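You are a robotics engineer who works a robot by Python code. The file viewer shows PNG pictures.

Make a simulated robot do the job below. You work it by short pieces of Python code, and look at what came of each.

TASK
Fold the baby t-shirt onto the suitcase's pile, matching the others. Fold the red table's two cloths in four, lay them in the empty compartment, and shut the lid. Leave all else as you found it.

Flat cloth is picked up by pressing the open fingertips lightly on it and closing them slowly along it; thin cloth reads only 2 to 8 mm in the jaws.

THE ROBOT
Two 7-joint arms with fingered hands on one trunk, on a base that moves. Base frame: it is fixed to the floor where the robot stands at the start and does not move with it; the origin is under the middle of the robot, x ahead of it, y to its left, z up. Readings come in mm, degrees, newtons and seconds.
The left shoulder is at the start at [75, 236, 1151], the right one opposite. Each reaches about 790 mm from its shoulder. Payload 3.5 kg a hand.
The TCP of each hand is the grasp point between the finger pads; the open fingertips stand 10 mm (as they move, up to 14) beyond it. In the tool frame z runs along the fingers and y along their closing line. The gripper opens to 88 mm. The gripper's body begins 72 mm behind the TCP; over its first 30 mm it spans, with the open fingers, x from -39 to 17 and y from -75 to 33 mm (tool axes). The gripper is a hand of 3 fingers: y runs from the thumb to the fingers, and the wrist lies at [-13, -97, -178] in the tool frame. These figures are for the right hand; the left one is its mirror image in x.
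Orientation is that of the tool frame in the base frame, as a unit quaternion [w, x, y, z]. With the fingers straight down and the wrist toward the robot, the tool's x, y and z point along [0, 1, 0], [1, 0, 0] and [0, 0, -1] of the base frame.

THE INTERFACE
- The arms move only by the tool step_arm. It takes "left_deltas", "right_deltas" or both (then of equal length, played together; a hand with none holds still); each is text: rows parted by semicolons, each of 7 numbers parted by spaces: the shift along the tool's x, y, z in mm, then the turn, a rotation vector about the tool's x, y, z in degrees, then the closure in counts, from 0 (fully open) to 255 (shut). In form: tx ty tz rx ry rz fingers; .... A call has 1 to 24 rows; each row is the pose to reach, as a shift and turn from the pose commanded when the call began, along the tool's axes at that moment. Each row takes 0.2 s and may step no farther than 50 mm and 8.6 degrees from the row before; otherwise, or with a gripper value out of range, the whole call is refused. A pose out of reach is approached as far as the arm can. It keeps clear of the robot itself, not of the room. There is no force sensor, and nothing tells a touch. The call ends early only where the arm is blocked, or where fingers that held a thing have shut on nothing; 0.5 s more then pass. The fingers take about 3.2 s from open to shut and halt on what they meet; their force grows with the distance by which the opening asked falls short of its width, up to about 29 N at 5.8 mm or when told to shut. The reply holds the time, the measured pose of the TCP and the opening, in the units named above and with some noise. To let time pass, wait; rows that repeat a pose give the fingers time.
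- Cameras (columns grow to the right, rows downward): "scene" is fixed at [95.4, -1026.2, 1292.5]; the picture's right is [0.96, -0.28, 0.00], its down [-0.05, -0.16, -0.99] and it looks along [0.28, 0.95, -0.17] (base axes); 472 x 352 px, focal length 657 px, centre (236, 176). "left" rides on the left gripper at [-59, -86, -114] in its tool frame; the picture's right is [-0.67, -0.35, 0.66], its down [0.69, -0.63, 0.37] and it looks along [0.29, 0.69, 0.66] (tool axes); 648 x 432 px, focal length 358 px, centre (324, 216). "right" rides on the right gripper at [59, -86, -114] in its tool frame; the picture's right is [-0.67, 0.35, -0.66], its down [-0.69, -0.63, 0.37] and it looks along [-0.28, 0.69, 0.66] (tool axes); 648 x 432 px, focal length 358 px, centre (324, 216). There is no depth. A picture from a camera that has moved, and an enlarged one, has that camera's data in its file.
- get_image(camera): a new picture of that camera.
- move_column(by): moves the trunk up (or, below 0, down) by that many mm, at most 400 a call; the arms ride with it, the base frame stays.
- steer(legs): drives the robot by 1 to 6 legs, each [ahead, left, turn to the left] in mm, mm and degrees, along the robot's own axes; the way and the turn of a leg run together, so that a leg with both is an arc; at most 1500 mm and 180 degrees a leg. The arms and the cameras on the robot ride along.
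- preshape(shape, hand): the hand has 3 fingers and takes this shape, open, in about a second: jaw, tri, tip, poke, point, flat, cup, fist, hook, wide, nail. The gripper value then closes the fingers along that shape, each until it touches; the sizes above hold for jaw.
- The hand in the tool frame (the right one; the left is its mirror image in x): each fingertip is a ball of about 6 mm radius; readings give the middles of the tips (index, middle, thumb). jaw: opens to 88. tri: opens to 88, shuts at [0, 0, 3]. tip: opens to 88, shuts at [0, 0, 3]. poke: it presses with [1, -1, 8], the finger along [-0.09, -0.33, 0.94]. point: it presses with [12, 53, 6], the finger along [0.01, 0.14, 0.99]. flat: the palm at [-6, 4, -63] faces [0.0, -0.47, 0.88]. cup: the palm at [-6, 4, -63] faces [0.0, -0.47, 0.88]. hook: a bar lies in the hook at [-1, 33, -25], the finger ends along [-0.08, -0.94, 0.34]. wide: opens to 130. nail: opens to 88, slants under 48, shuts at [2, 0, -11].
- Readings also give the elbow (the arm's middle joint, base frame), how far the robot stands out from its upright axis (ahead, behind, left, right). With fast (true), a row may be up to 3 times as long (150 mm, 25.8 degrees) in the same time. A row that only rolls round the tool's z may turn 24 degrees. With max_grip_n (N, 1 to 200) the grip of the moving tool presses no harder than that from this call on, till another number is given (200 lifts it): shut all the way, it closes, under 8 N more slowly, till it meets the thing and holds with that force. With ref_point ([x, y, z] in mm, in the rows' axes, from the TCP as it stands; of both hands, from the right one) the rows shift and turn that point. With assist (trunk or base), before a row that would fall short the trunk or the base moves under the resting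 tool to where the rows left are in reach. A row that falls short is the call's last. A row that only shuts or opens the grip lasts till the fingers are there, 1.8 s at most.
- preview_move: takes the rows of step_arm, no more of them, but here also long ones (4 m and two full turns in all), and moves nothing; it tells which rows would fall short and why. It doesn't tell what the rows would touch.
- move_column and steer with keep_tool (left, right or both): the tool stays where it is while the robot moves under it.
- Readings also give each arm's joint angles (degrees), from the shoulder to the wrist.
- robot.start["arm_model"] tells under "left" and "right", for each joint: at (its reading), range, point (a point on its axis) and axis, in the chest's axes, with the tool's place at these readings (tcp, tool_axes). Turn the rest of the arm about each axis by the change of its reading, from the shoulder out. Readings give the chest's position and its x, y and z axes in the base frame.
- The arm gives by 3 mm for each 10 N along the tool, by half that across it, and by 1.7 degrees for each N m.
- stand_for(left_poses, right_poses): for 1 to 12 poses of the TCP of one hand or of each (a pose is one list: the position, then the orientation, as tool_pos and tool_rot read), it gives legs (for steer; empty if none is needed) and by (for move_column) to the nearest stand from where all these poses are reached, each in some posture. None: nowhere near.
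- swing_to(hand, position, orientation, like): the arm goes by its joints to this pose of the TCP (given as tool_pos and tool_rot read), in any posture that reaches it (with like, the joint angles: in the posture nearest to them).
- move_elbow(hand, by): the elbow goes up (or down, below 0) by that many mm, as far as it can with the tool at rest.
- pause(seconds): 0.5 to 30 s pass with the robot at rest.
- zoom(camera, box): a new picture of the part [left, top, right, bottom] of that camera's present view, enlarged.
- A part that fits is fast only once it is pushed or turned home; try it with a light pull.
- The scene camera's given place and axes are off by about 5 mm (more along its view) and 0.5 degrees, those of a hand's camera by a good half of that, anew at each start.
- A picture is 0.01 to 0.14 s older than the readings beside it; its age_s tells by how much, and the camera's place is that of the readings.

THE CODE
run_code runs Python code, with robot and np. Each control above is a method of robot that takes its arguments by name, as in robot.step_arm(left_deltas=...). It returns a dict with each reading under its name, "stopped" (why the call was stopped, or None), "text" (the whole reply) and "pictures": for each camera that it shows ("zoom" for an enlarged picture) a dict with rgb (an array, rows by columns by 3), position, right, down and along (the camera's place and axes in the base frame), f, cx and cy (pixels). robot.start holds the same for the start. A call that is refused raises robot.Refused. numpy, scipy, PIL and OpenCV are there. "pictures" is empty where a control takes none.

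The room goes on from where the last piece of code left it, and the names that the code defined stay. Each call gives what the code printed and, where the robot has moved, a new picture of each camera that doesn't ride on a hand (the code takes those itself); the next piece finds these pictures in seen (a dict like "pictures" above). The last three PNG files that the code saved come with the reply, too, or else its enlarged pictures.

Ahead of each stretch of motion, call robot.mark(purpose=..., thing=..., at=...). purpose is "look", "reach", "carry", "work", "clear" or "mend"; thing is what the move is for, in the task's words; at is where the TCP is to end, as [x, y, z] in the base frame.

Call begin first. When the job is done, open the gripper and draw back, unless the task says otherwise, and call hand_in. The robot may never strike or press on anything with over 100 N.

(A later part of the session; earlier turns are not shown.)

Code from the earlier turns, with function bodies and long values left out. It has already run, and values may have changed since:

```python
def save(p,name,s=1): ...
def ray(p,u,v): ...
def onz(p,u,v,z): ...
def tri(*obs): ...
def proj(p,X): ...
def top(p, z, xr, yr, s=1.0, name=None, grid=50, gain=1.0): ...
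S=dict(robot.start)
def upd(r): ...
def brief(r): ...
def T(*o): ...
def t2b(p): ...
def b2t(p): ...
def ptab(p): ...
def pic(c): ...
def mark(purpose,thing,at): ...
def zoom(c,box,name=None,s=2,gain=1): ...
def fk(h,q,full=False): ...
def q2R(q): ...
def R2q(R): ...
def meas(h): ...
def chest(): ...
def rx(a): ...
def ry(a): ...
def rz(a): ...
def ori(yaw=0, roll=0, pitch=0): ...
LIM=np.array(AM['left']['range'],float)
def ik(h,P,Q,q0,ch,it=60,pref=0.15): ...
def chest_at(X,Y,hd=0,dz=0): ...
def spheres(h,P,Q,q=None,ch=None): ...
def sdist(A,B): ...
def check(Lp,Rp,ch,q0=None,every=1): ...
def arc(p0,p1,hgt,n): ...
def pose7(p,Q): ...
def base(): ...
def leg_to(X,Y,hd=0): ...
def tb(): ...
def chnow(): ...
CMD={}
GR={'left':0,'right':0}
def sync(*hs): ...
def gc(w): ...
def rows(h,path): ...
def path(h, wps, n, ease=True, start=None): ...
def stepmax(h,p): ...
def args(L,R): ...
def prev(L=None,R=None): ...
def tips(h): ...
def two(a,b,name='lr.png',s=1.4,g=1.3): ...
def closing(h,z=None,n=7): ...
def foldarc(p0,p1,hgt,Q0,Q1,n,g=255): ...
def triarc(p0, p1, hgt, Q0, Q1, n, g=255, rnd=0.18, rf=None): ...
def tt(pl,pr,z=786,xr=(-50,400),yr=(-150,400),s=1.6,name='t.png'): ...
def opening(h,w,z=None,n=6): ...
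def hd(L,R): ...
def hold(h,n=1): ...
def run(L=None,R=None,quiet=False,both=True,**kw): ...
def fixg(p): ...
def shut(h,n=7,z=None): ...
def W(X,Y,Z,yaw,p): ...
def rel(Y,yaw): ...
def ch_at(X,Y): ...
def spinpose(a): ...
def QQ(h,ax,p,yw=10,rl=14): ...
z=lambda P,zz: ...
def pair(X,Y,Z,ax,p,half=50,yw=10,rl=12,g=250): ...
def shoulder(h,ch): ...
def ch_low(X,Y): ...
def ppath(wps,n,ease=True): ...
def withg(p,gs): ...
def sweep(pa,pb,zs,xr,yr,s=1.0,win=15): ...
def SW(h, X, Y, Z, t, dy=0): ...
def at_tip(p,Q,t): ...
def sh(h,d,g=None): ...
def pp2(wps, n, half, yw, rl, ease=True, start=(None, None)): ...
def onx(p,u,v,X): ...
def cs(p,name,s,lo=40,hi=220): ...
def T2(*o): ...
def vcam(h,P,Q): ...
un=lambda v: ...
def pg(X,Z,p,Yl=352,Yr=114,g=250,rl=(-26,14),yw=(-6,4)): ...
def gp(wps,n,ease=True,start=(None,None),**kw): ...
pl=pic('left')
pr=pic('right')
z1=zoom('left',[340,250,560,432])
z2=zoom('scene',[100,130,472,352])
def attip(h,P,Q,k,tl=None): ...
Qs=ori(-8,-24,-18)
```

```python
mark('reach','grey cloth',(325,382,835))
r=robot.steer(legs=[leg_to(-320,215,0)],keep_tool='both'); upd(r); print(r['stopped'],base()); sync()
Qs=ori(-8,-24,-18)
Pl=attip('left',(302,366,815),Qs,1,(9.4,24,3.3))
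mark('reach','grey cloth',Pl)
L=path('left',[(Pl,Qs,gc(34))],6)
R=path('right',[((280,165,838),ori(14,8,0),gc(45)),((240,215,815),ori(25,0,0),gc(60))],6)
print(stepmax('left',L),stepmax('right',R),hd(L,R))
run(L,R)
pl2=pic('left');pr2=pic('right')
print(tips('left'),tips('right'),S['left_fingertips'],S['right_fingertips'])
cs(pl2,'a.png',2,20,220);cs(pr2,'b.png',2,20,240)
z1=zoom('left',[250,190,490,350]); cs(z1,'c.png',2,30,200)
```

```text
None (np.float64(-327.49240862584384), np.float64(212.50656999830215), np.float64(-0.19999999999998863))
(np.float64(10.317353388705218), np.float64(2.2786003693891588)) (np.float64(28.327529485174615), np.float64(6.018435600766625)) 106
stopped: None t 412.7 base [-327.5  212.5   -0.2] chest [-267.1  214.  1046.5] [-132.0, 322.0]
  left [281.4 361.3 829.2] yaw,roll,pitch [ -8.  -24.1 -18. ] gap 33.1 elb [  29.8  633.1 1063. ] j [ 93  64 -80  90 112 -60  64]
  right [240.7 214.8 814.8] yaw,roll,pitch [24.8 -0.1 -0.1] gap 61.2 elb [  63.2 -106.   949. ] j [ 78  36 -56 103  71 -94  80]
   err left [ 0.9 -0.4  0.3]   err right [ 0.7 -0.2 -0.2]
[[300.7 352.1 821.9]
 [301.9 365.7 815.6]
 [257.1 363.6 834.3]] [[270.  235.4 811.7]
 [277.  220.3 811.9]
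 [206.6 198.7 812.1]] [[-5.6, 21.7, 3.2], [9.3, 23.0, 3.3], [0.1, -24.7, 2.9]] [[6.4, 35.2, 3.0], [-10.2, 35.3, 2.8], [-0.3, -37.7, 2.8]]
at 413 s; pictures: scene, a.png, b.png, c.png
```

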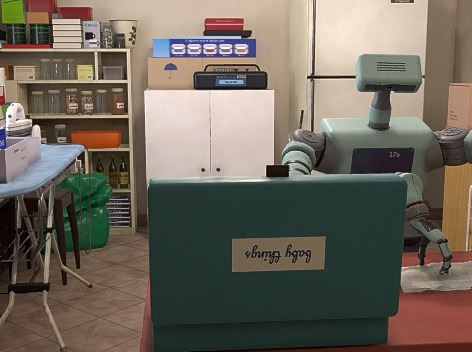

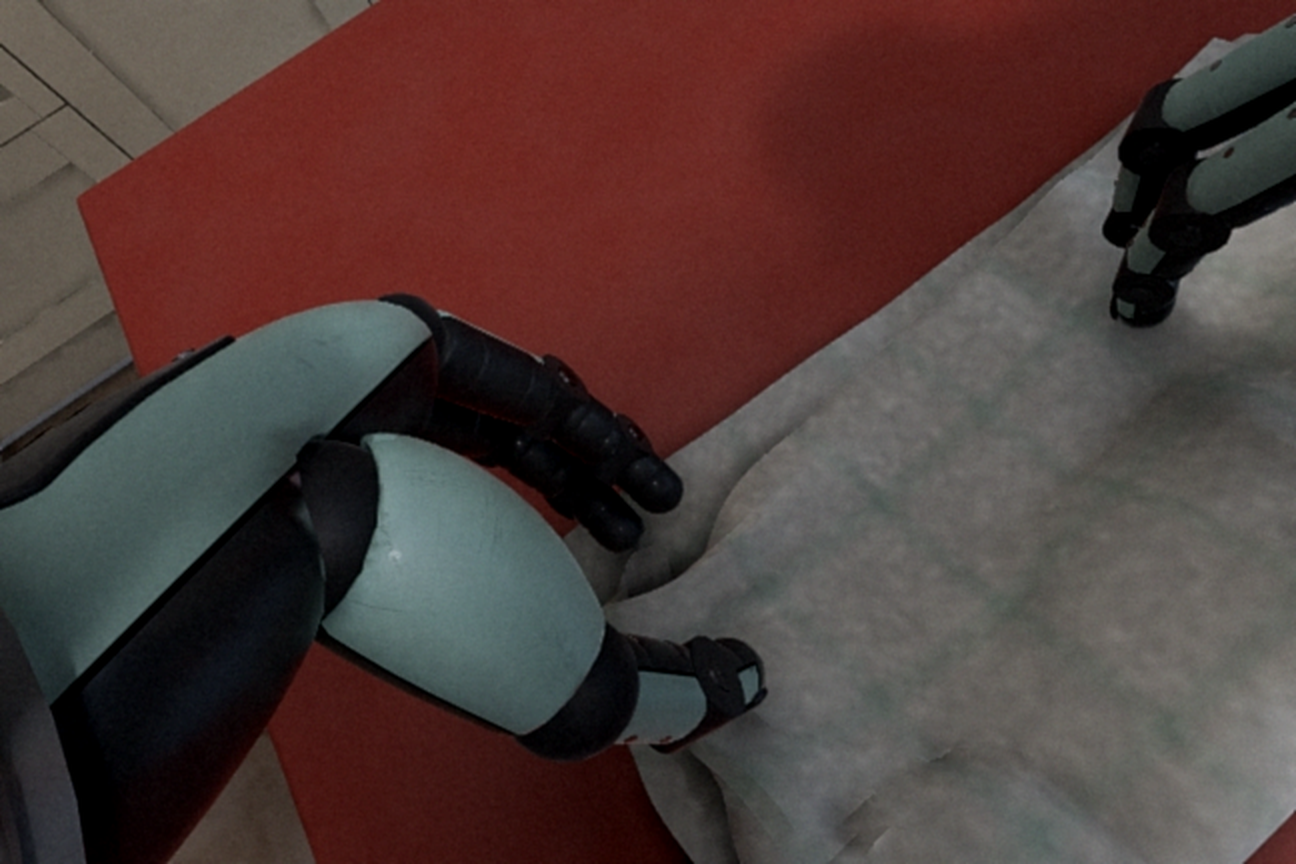

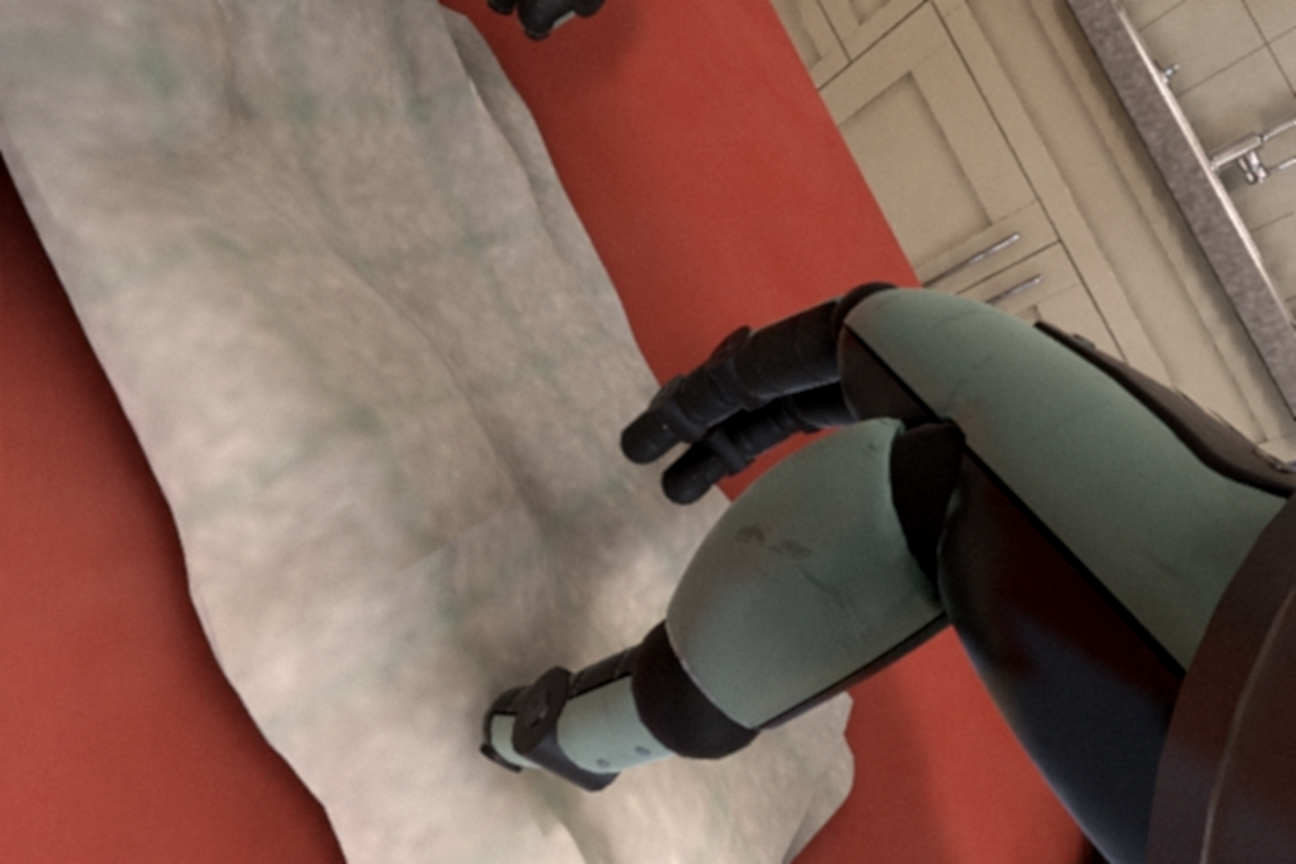

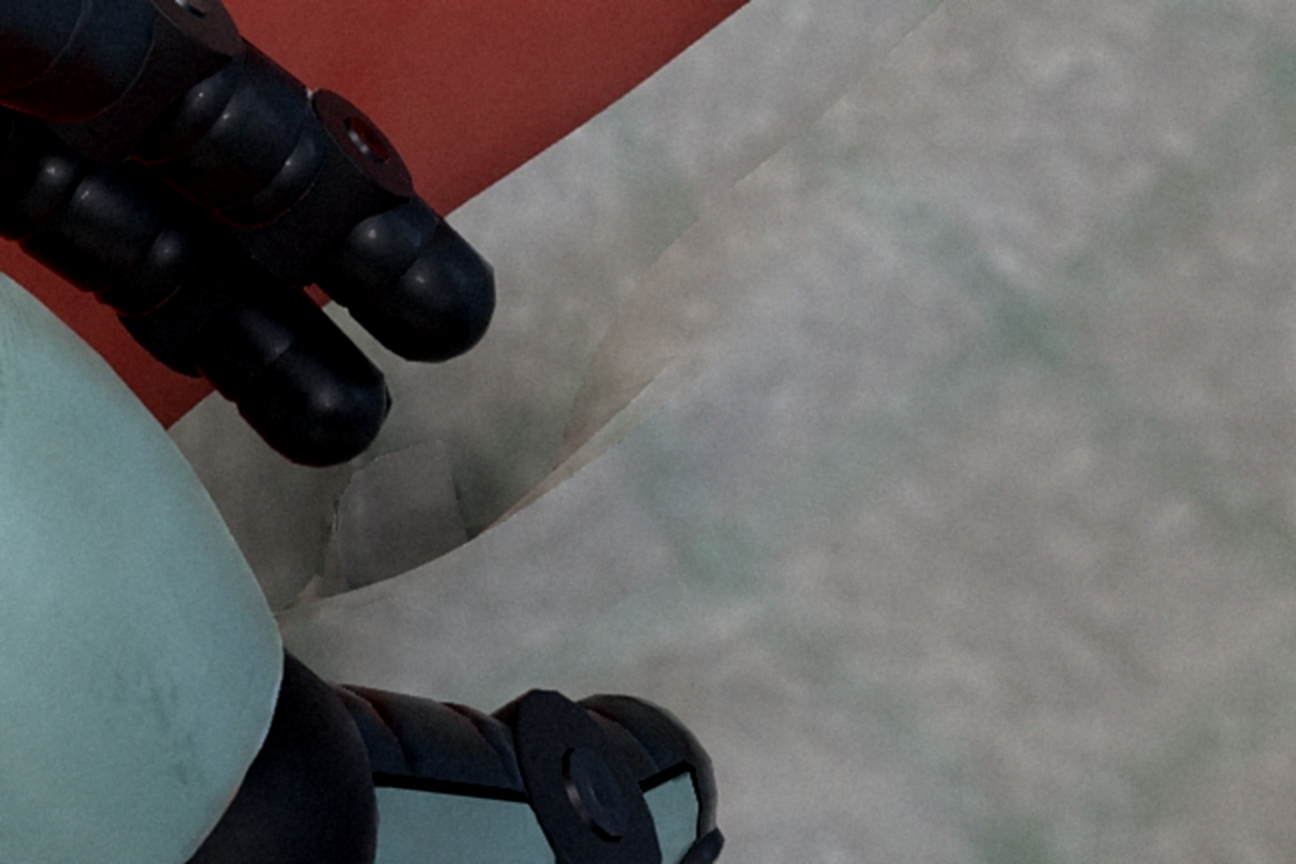

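```python
tp=tips('left')
for t_ in tp: print(2*proj(z1,t_))
off=np.array([325,402])-2*proj(z1,tp[1]); print(off)
for nme,uv in [('tip',(443,440)),('c',(400,510)),('l',(355,470)),('back',(470,540))]:
    u,v=(np.array(uv)-off)/2
    print(nme,onz(z1,u,v,786),onz(z1,u,v,790))
tt(pl2,pr2,786,(130,380),(70,440),2.2)
```

```text
[434.7 282.4]
[317.7 383.8]
[615.1 781. ]
[ 7.3 18.2]
tip [302.4 359.1 786. ] [301.  359.1 790. ]
c [299.  366.9 786. ] [297.8 366.7 790. ]
l [305.4 368.3 786. ] [304.  368.1 790. ]
back [292.2 362.8 786. ] [291.1 362.7 790. ]
at 413 s; pictures: t.png
```

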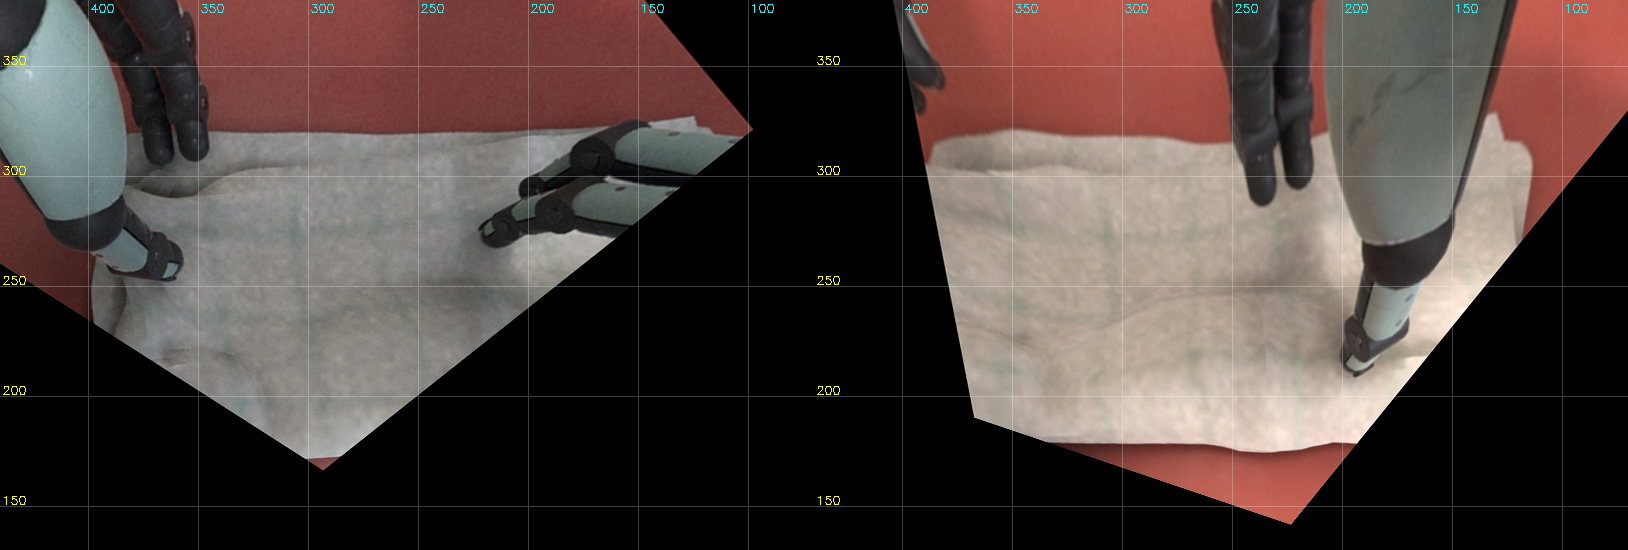

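```python
Pl=attip('left',(297.5,366.7,787.5),Qs,1)
mark('work','grey cloth',Pl)
L=path('left',[(attip('left',(300,366.5,798),Qs,1),Qs,None),(Pl,Qs,None)],4)
R=path('right',[((240,215,789.5),None,None)],4)
run(L,R)
print(tips('left'),tips('right'))
z1=zoom('left',[230,170,470,330]); cs(z1,'c.png',2,20,180)
```

```text
stopped: None t 414.0 base [-327.5  212.5   -0.2] chest [-267.6  214.  1046.6] [-132.0, 322.0]
  left [277.1 361.9 801.7] yaw,roll,pitch [ -8.  -24.1 -18. ] gap 33.1 elb [  29.6  634.  1049. ] j [ 90  63 -80  90 109 -56  64]
  right [240.4 214.8 790.6] yaw,roll,pitch [24.8 -0.2  0.1] gap 61.2 elb [  57.1 -106.1  935. ] j [ 76  35 -57 102  67 -91  79]
   err left [ 0.1 -0.4  0.6]   err right [ 0.4 -0.2  1.1]
[[296.4 352.7 794.4]
 [297.8 366.1 788.3]
 [252.8 364.2 806.8]] [[269.7 235.4 787.6]
 [276.7 220.4 787.9]
 [206.3 198.7 787.7]]
at 414 s; pictures: scene, c.png
```

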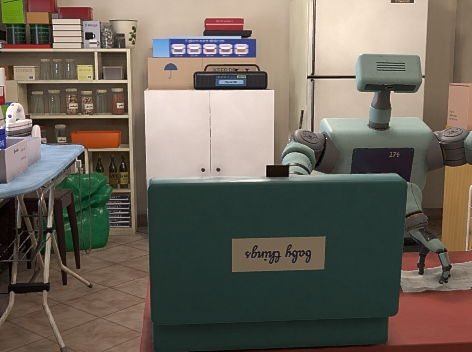

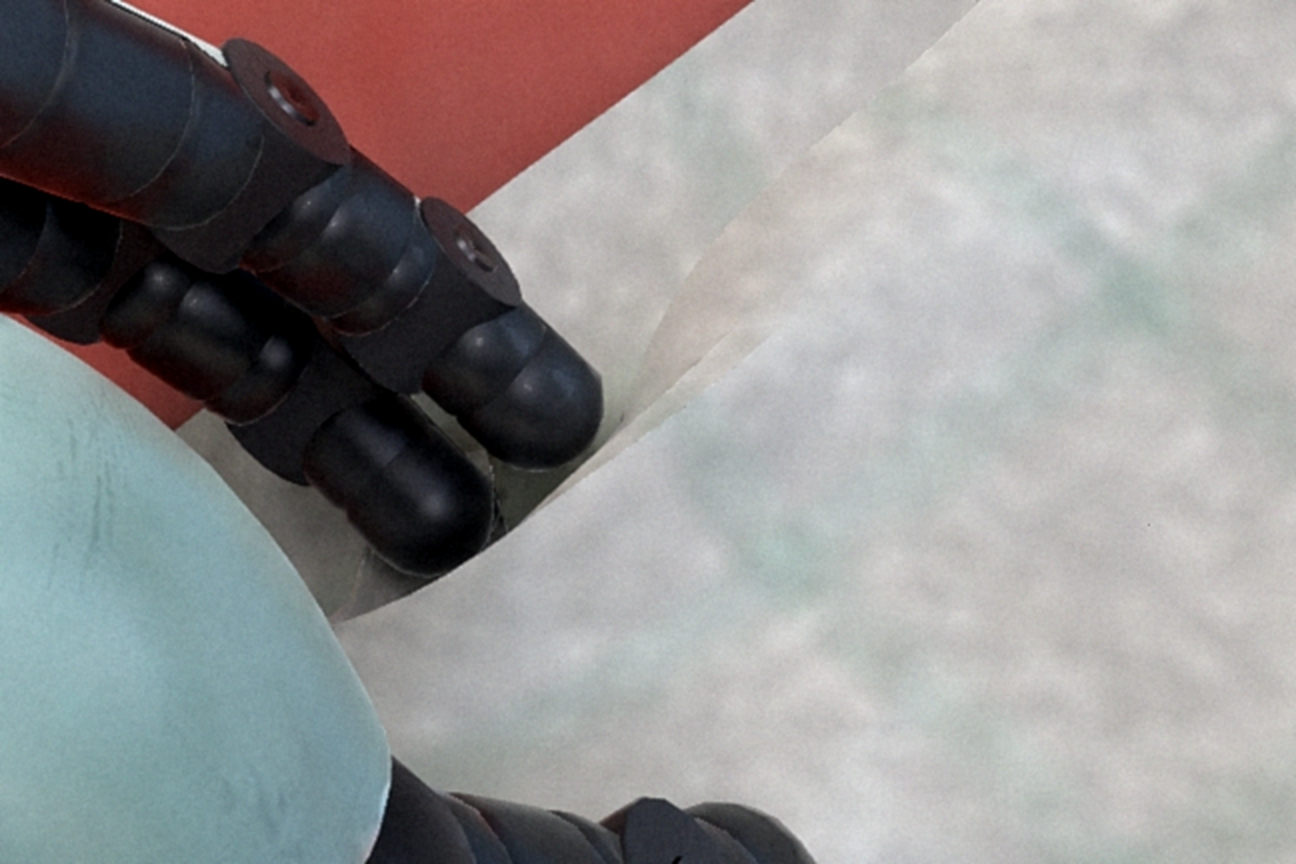

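```python
Pl=attip('left',(313,388,787.5),Qs,1)
mark('work','grey cloth',Pl)
L=path('left',[(attip('left',(305,375,787.3),Qs,1),Qs,None),(Pl,Qs,None)],6)
R=path('right',[((240,215,789),None,None)],1)*6
run(L,R)
print(tips('left'),tips('right'))
pl2=pic('left');pr2=pic('right')
z1=zoom('left',[230,150,530,350]); cs(z1,'c.png',2,20,190)
tt(pl2,pr2,786,(130,380),(70,440),2.2)
```

```text
stopped: None t 415.6 base [-327.5  212.5   -0.2] chest [-267.9  214.  1046.6] [-132.0, 322.0]
  left [292.4 383.5 801.5] yaw,roll,pitch [ -8.  -24.1 -18. ] gap 33.4 elb [  28.3  635.8 1045. ] j [ 89  63 -78  85 113 -58  58]
  right [240.4 214.3 790.6] yaw,roll,pitch [24.7 -0.3  0.2] gap 59.7 elb [  57.1 -106.1  934. ] j [ 76  35 -57 102  66 -90  79]
   err left [ 0.1 -0.3  0.6]   err right [ 0.4 -0.7  1.6]
[[311.7 374.3 794.2]
 [313.1 387.7 788.1]
 [268.1 385.8 806.6]] [[270.7 234.3 787.9]
 [277.1 220.8 788.3]
 [207.2 199.5 788.1]]
at 416 s; pictures: scene, c.png, t.png
```

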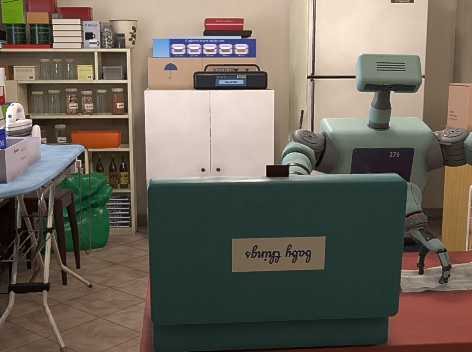

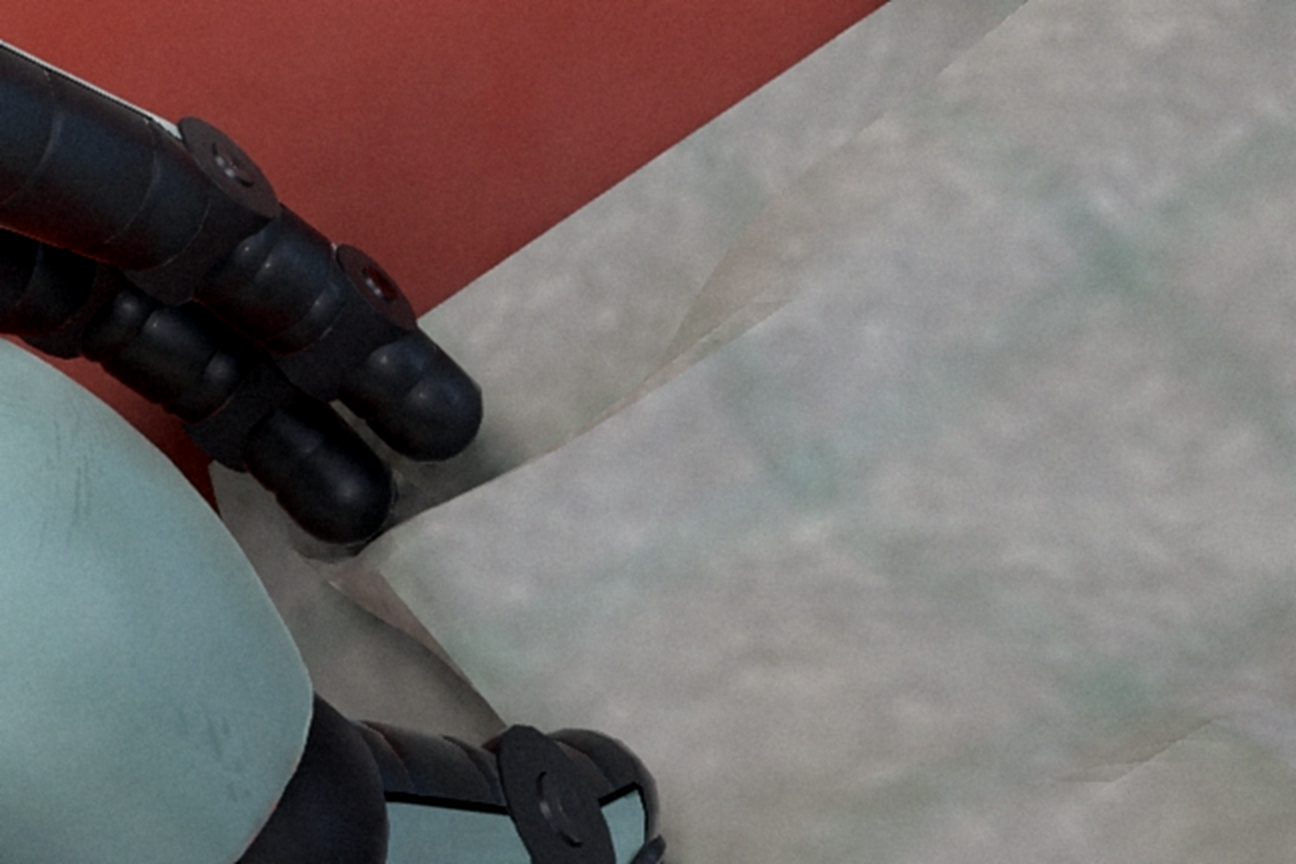

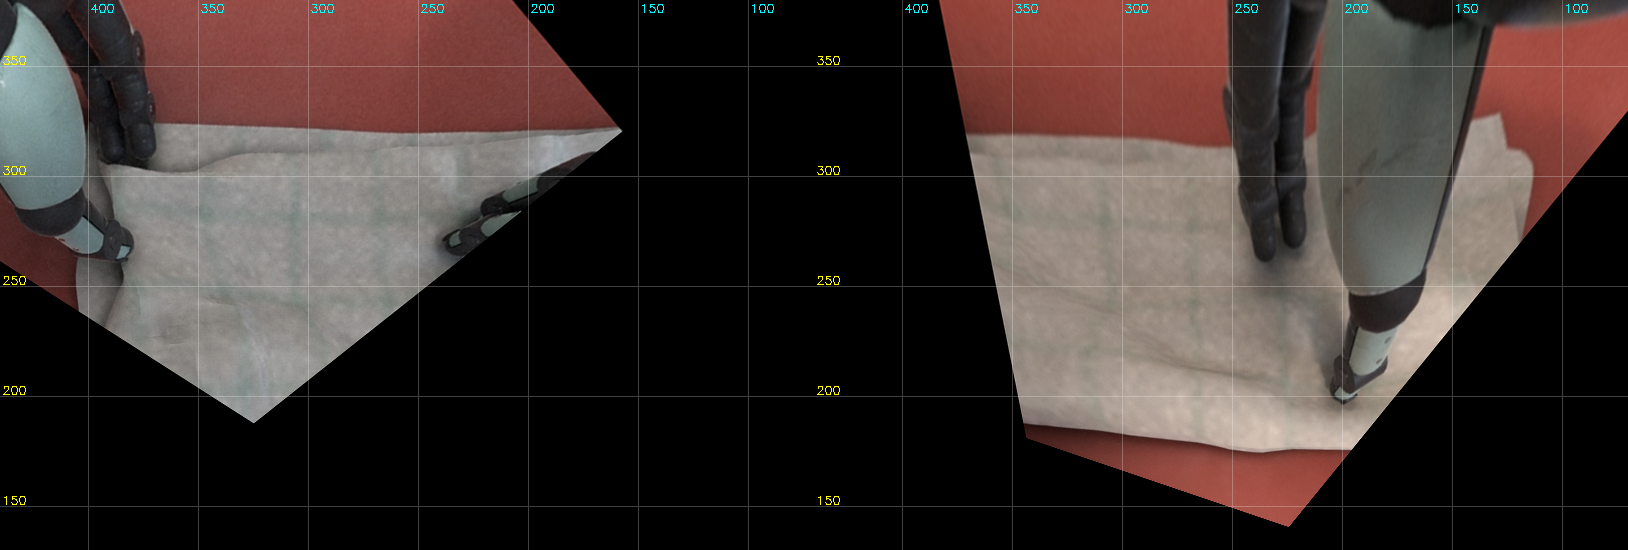

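```python
Pl=attip('left',(322,394,787.8),Qs,1)
mark('work','grey cloth',Pl)
L=path('left',[(Pl,Qs,None)],3,ease=False)
R=hold('right',3)
L2=path('left',[(Pl+[1,1,16],Qs,None,1),((296,368,850),ori(-18,-18,-12),None,1.6)],6,start=(Pl,Qs,GR['left']))
R2=path('right',[((240,215,794),None,None,1),((238,211,822),ori(28,0,0),gc(52),1),((225,185,848),ori(44,0,0),gc(40),1.4)],6)
print(stepmax('left',L+L2),stepmax('right',R+R2),hd(L+L2,R+R2))
run(L+L2,R+R2)
pl2=pic('left');pr2=pic('right')
cs(pl2,'a.png',2,20,200);cs(pr2,'b.png',2,20,240)
tt(pl2,pr2,786,(130,380),(70,440),2.2)
```

```text
(np.float64(13.335210537608235), np.float64(4.918282804503966)) (np.float64(19.512320782825846), np.float64(6.825528600439436)) 131
stopped: None t 417.9 base [-327.5  212.5   -0.2] chest [-267.3  213.6 1046.5] [-132.0, 322.0]
  left [296.9 367.2 850.7] yaw,roll,pitch [-17.9 -18.1 -12. ] gap 33.4 elb [  32.5  629.5 1065. ] j [ 94  63 -76  87 112 -63  51]
  right [225.9 184.  848.5] yaw,roll,pitch [43.8  0.2  0.1] gap 40.7 elb [  50.5 -151.2  966. ] j [ 77  45 -51 108  84 -85  54]
   err left [ 0.9 -0.8  0.7]   err right [ 0.9 -1.   0.5]
at 418 s; pictures: scene, a.png, b.png, t.png
```

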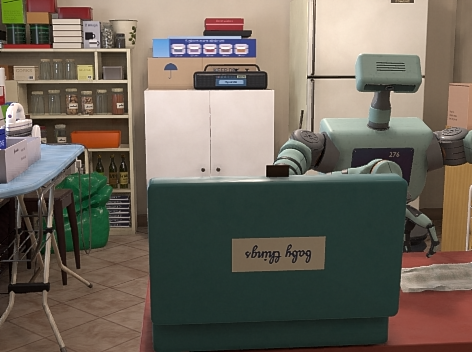

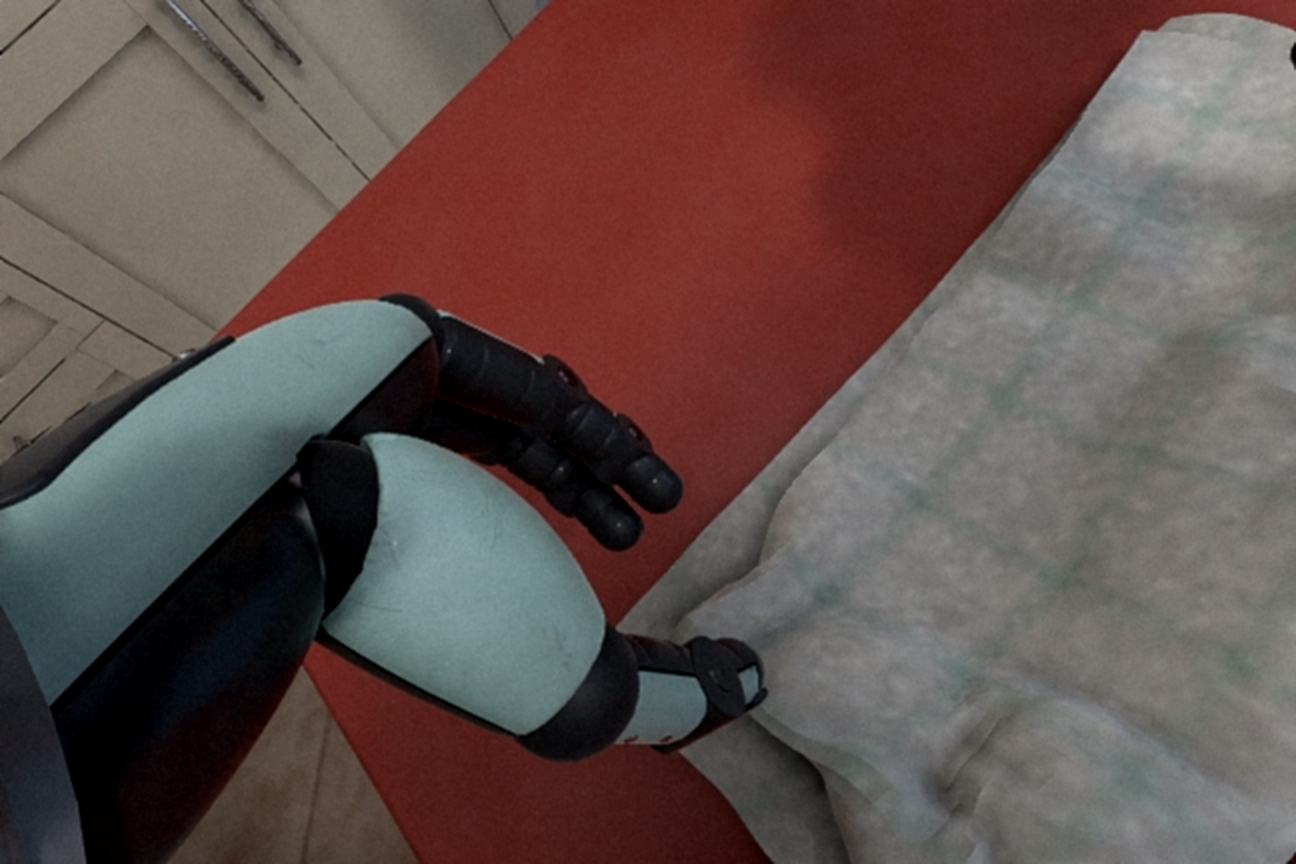

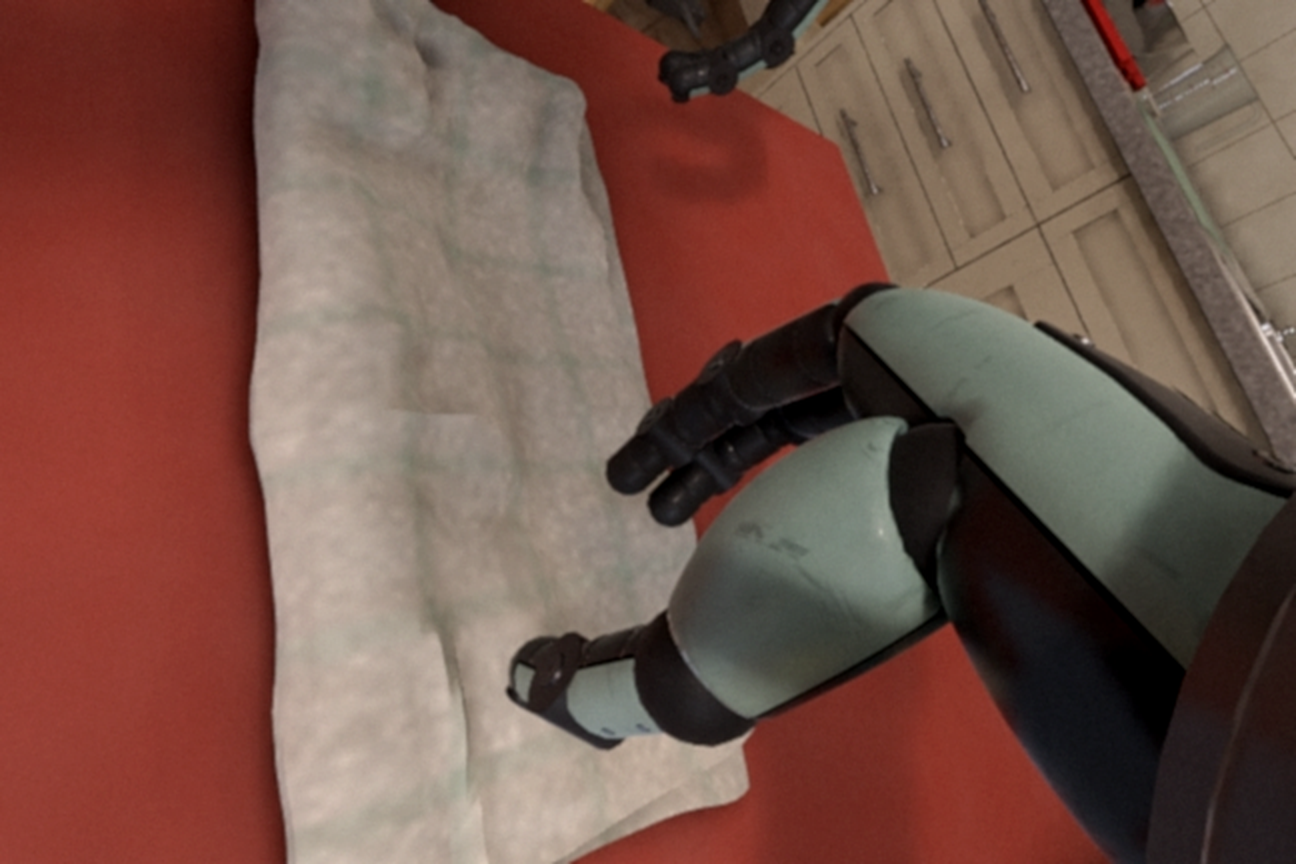

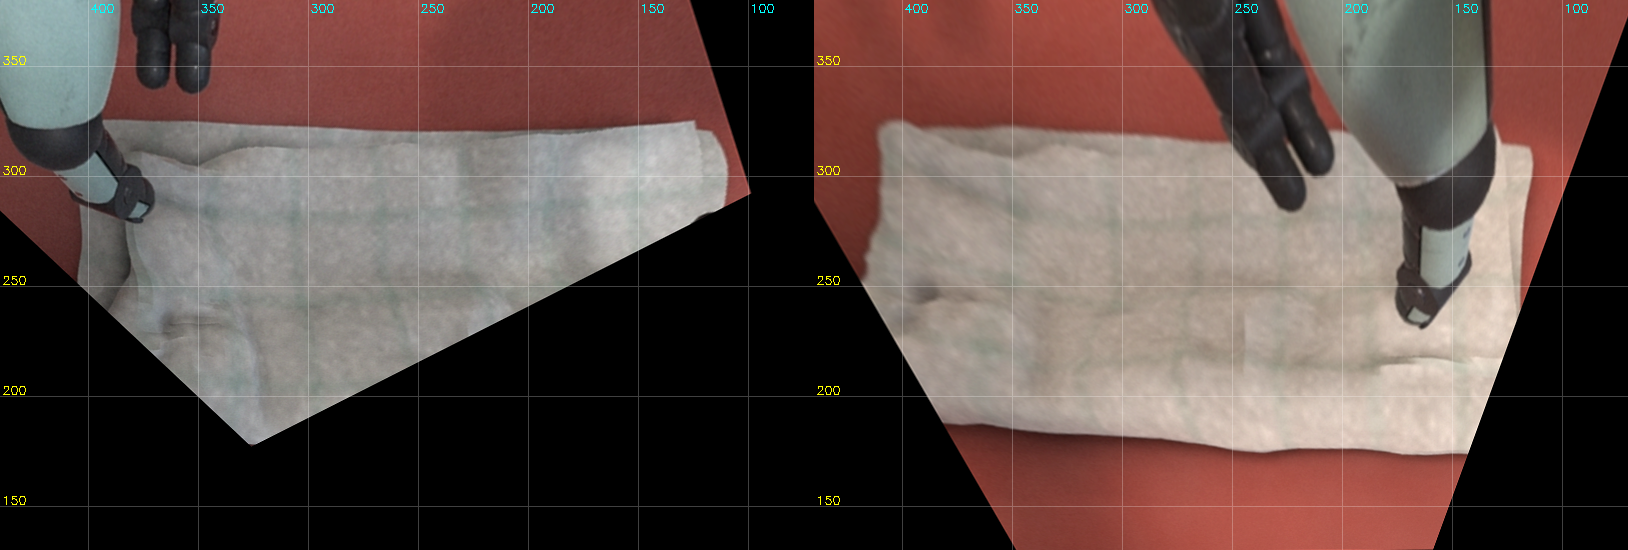

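```python
mark('reach','grey cloth',(302,142,828))
PL,QL=SW('left',302,142,828,0,10);PR,QR=SW('right',198,138,834,0,-10)
L=path('left',[((300,265,858),ori(-50,-9,-5),gc(32)),(PL,QL,gc(30))],11)
R=path('right',[((208,155,850),ori(64,0,0),gc(35),1),(PR,QR,gc(32),1)],11)
print(stepmax('left',L),stepmax('right',R),hd(L,R))
run(L,R)
pl3=pic('left');pr3=pic('right')
cs(pl3,'a.png',2,20,220);cs(pr3,'b.png',2,20,240)
tt(pl3,pr3,786,(130,380),(70,440),2.2)
print(tips('left'),tips('right'))
```

```text
(np.float64(27.986201775411217), np.float64(7.996131363590758)) (np.float64(7.3171096659257655), np.float64(4.640465558378255)) 38
stopped: None t 421.3 base [-327.5  212.5   -0.2] chest [-267.   212.7 1046.6] [-132.0, 322.0]
  left [303.5 141.8 828. ] yaw,roll,pitch [-79.7   0.1  -0.2] gap 30.8 elb [  90.8  443.2 1008. ] j [ 95  24 -64  56 117 -70 -15]
  right [198.9 137.7 833.7] yaw,roll,pitch [80.   0.1 -0.1] gap 31.9 elb [  25.7 -186.5  953. ] j [ 70  50 -44 104 110 -82   3]
   err left [ 1.5 -0.2  0. ]   err right [ 0.9 -0.3 -0.3]
[[302.3 119.9 825.5]
 [315.9 122.4 825. ]
 [299.3 163.5 824.7]] [[197.5 159.6 830.9]
 [211.6 158.5 830.6]
 [195.1 115.3 831.1]]
at 421 s; pictures: scene, a.png, b.png, t.png
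```

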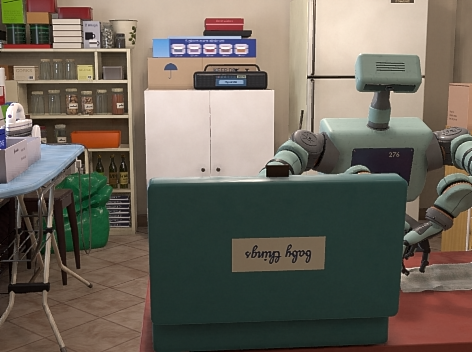

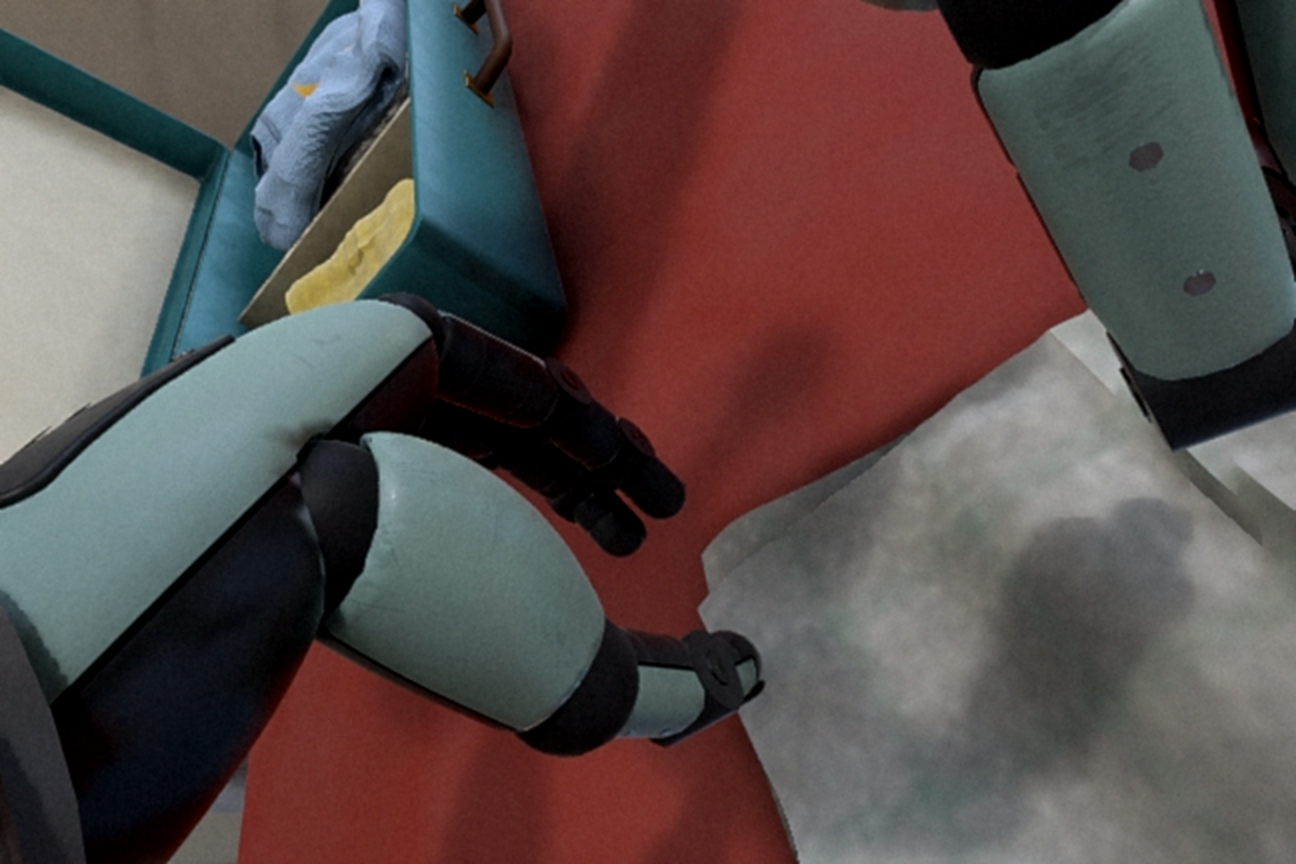

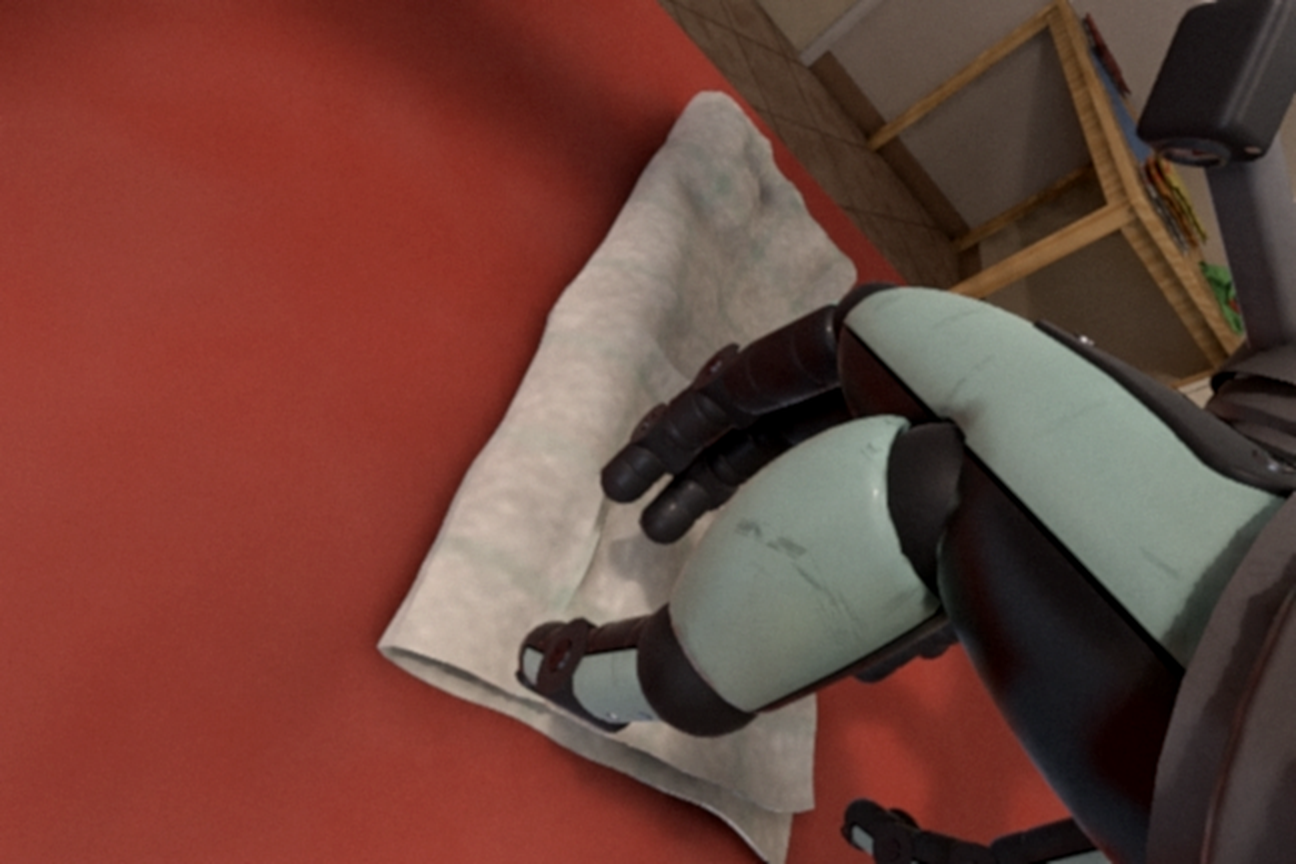

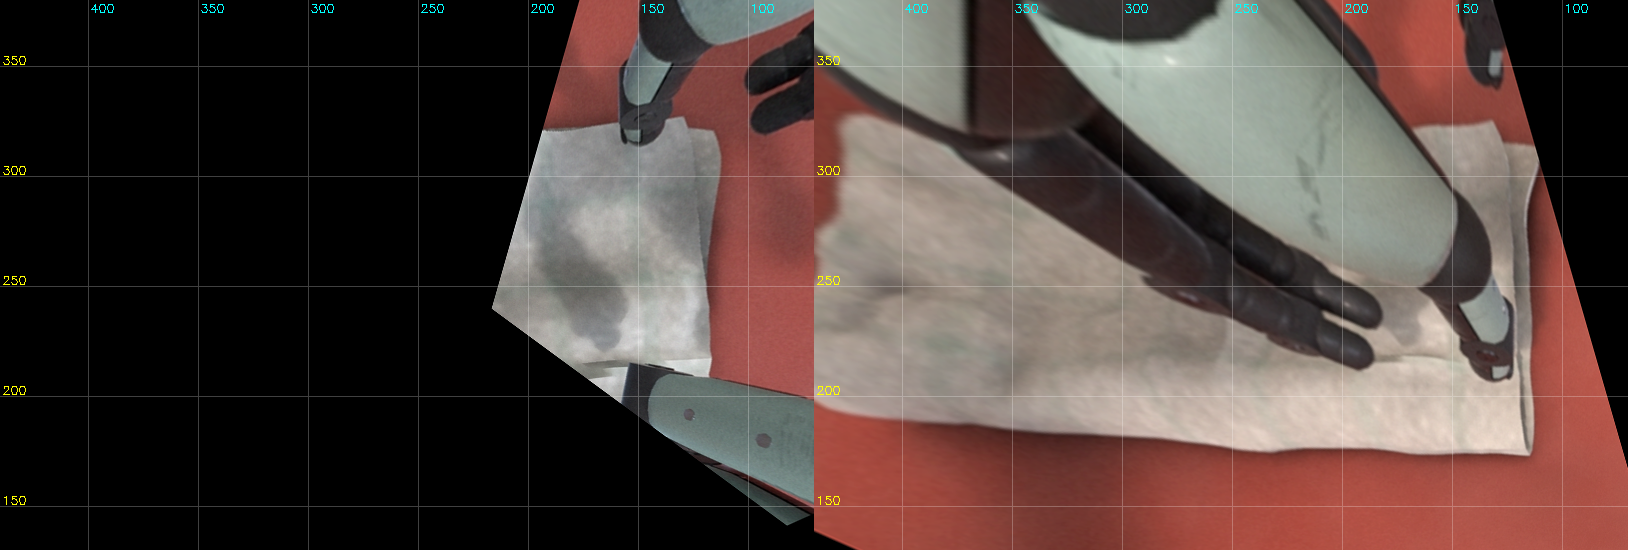

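```python
mark('reach','grey cloth',(298,136,789))
PL,QL=SW('left',298,136,789,0,10);PR,QR=SW('right',192,136.5,789,0,-10)
L=path('left',[(PL+[0,0.5,14],QL,gc(22)),(PL,QL,gc(22))],5)
R=path('right',[(PR+[0,0,16],QR,gc(22)),(PR,QR,gc(22))],5)
run(L,R,quiet=True)
print(tips('left'),tips('right'))
mark('work','grey cloth',(298,136,789))
run(shut('left',7),shut('right',7),max_grip_n=8)
z1=zoom('left',[230,170,500,350]); cs(z1,'a.png',2,10,200)
z2=zoom('right',[160,200,460,400]); cs(z2,'b.png',2,10,230)
```

```text
[[297.3 117.9 787.5]
 [311.1 120.4 787.9]
 [296.5 152.3 789.1]] [[190.4 154.  787. ]
 [204.1 151.6 787.3]
 [190.  120.2 787.6]]
stopped: None t 424.9 base [-327.5  212.5   -0.2] chest [-267.3  212.6 1046.4] [-132.0, 322.0]
  left [299.1 135.8 789.5] yaw,roll,pitch [-79.7   0.1  -0.1] gap 10.3 elb [ 87.1 436.3 991. ] j [ 92  22 -66  54 115 -66 -18]
  right [192.3 136.  789.4] yaw,roll,pitch [80.   0.2 -0. ] gap 11.0 elb [  12.8 -188.   927. ] j [ 65  49 -45 104 105 -78  -1]
   err left [ 1.1 -0.2  0.5]   err right [ 0.3 -0.5  0.4]
at 425 s; pictures: scene, a.png, b.png
```

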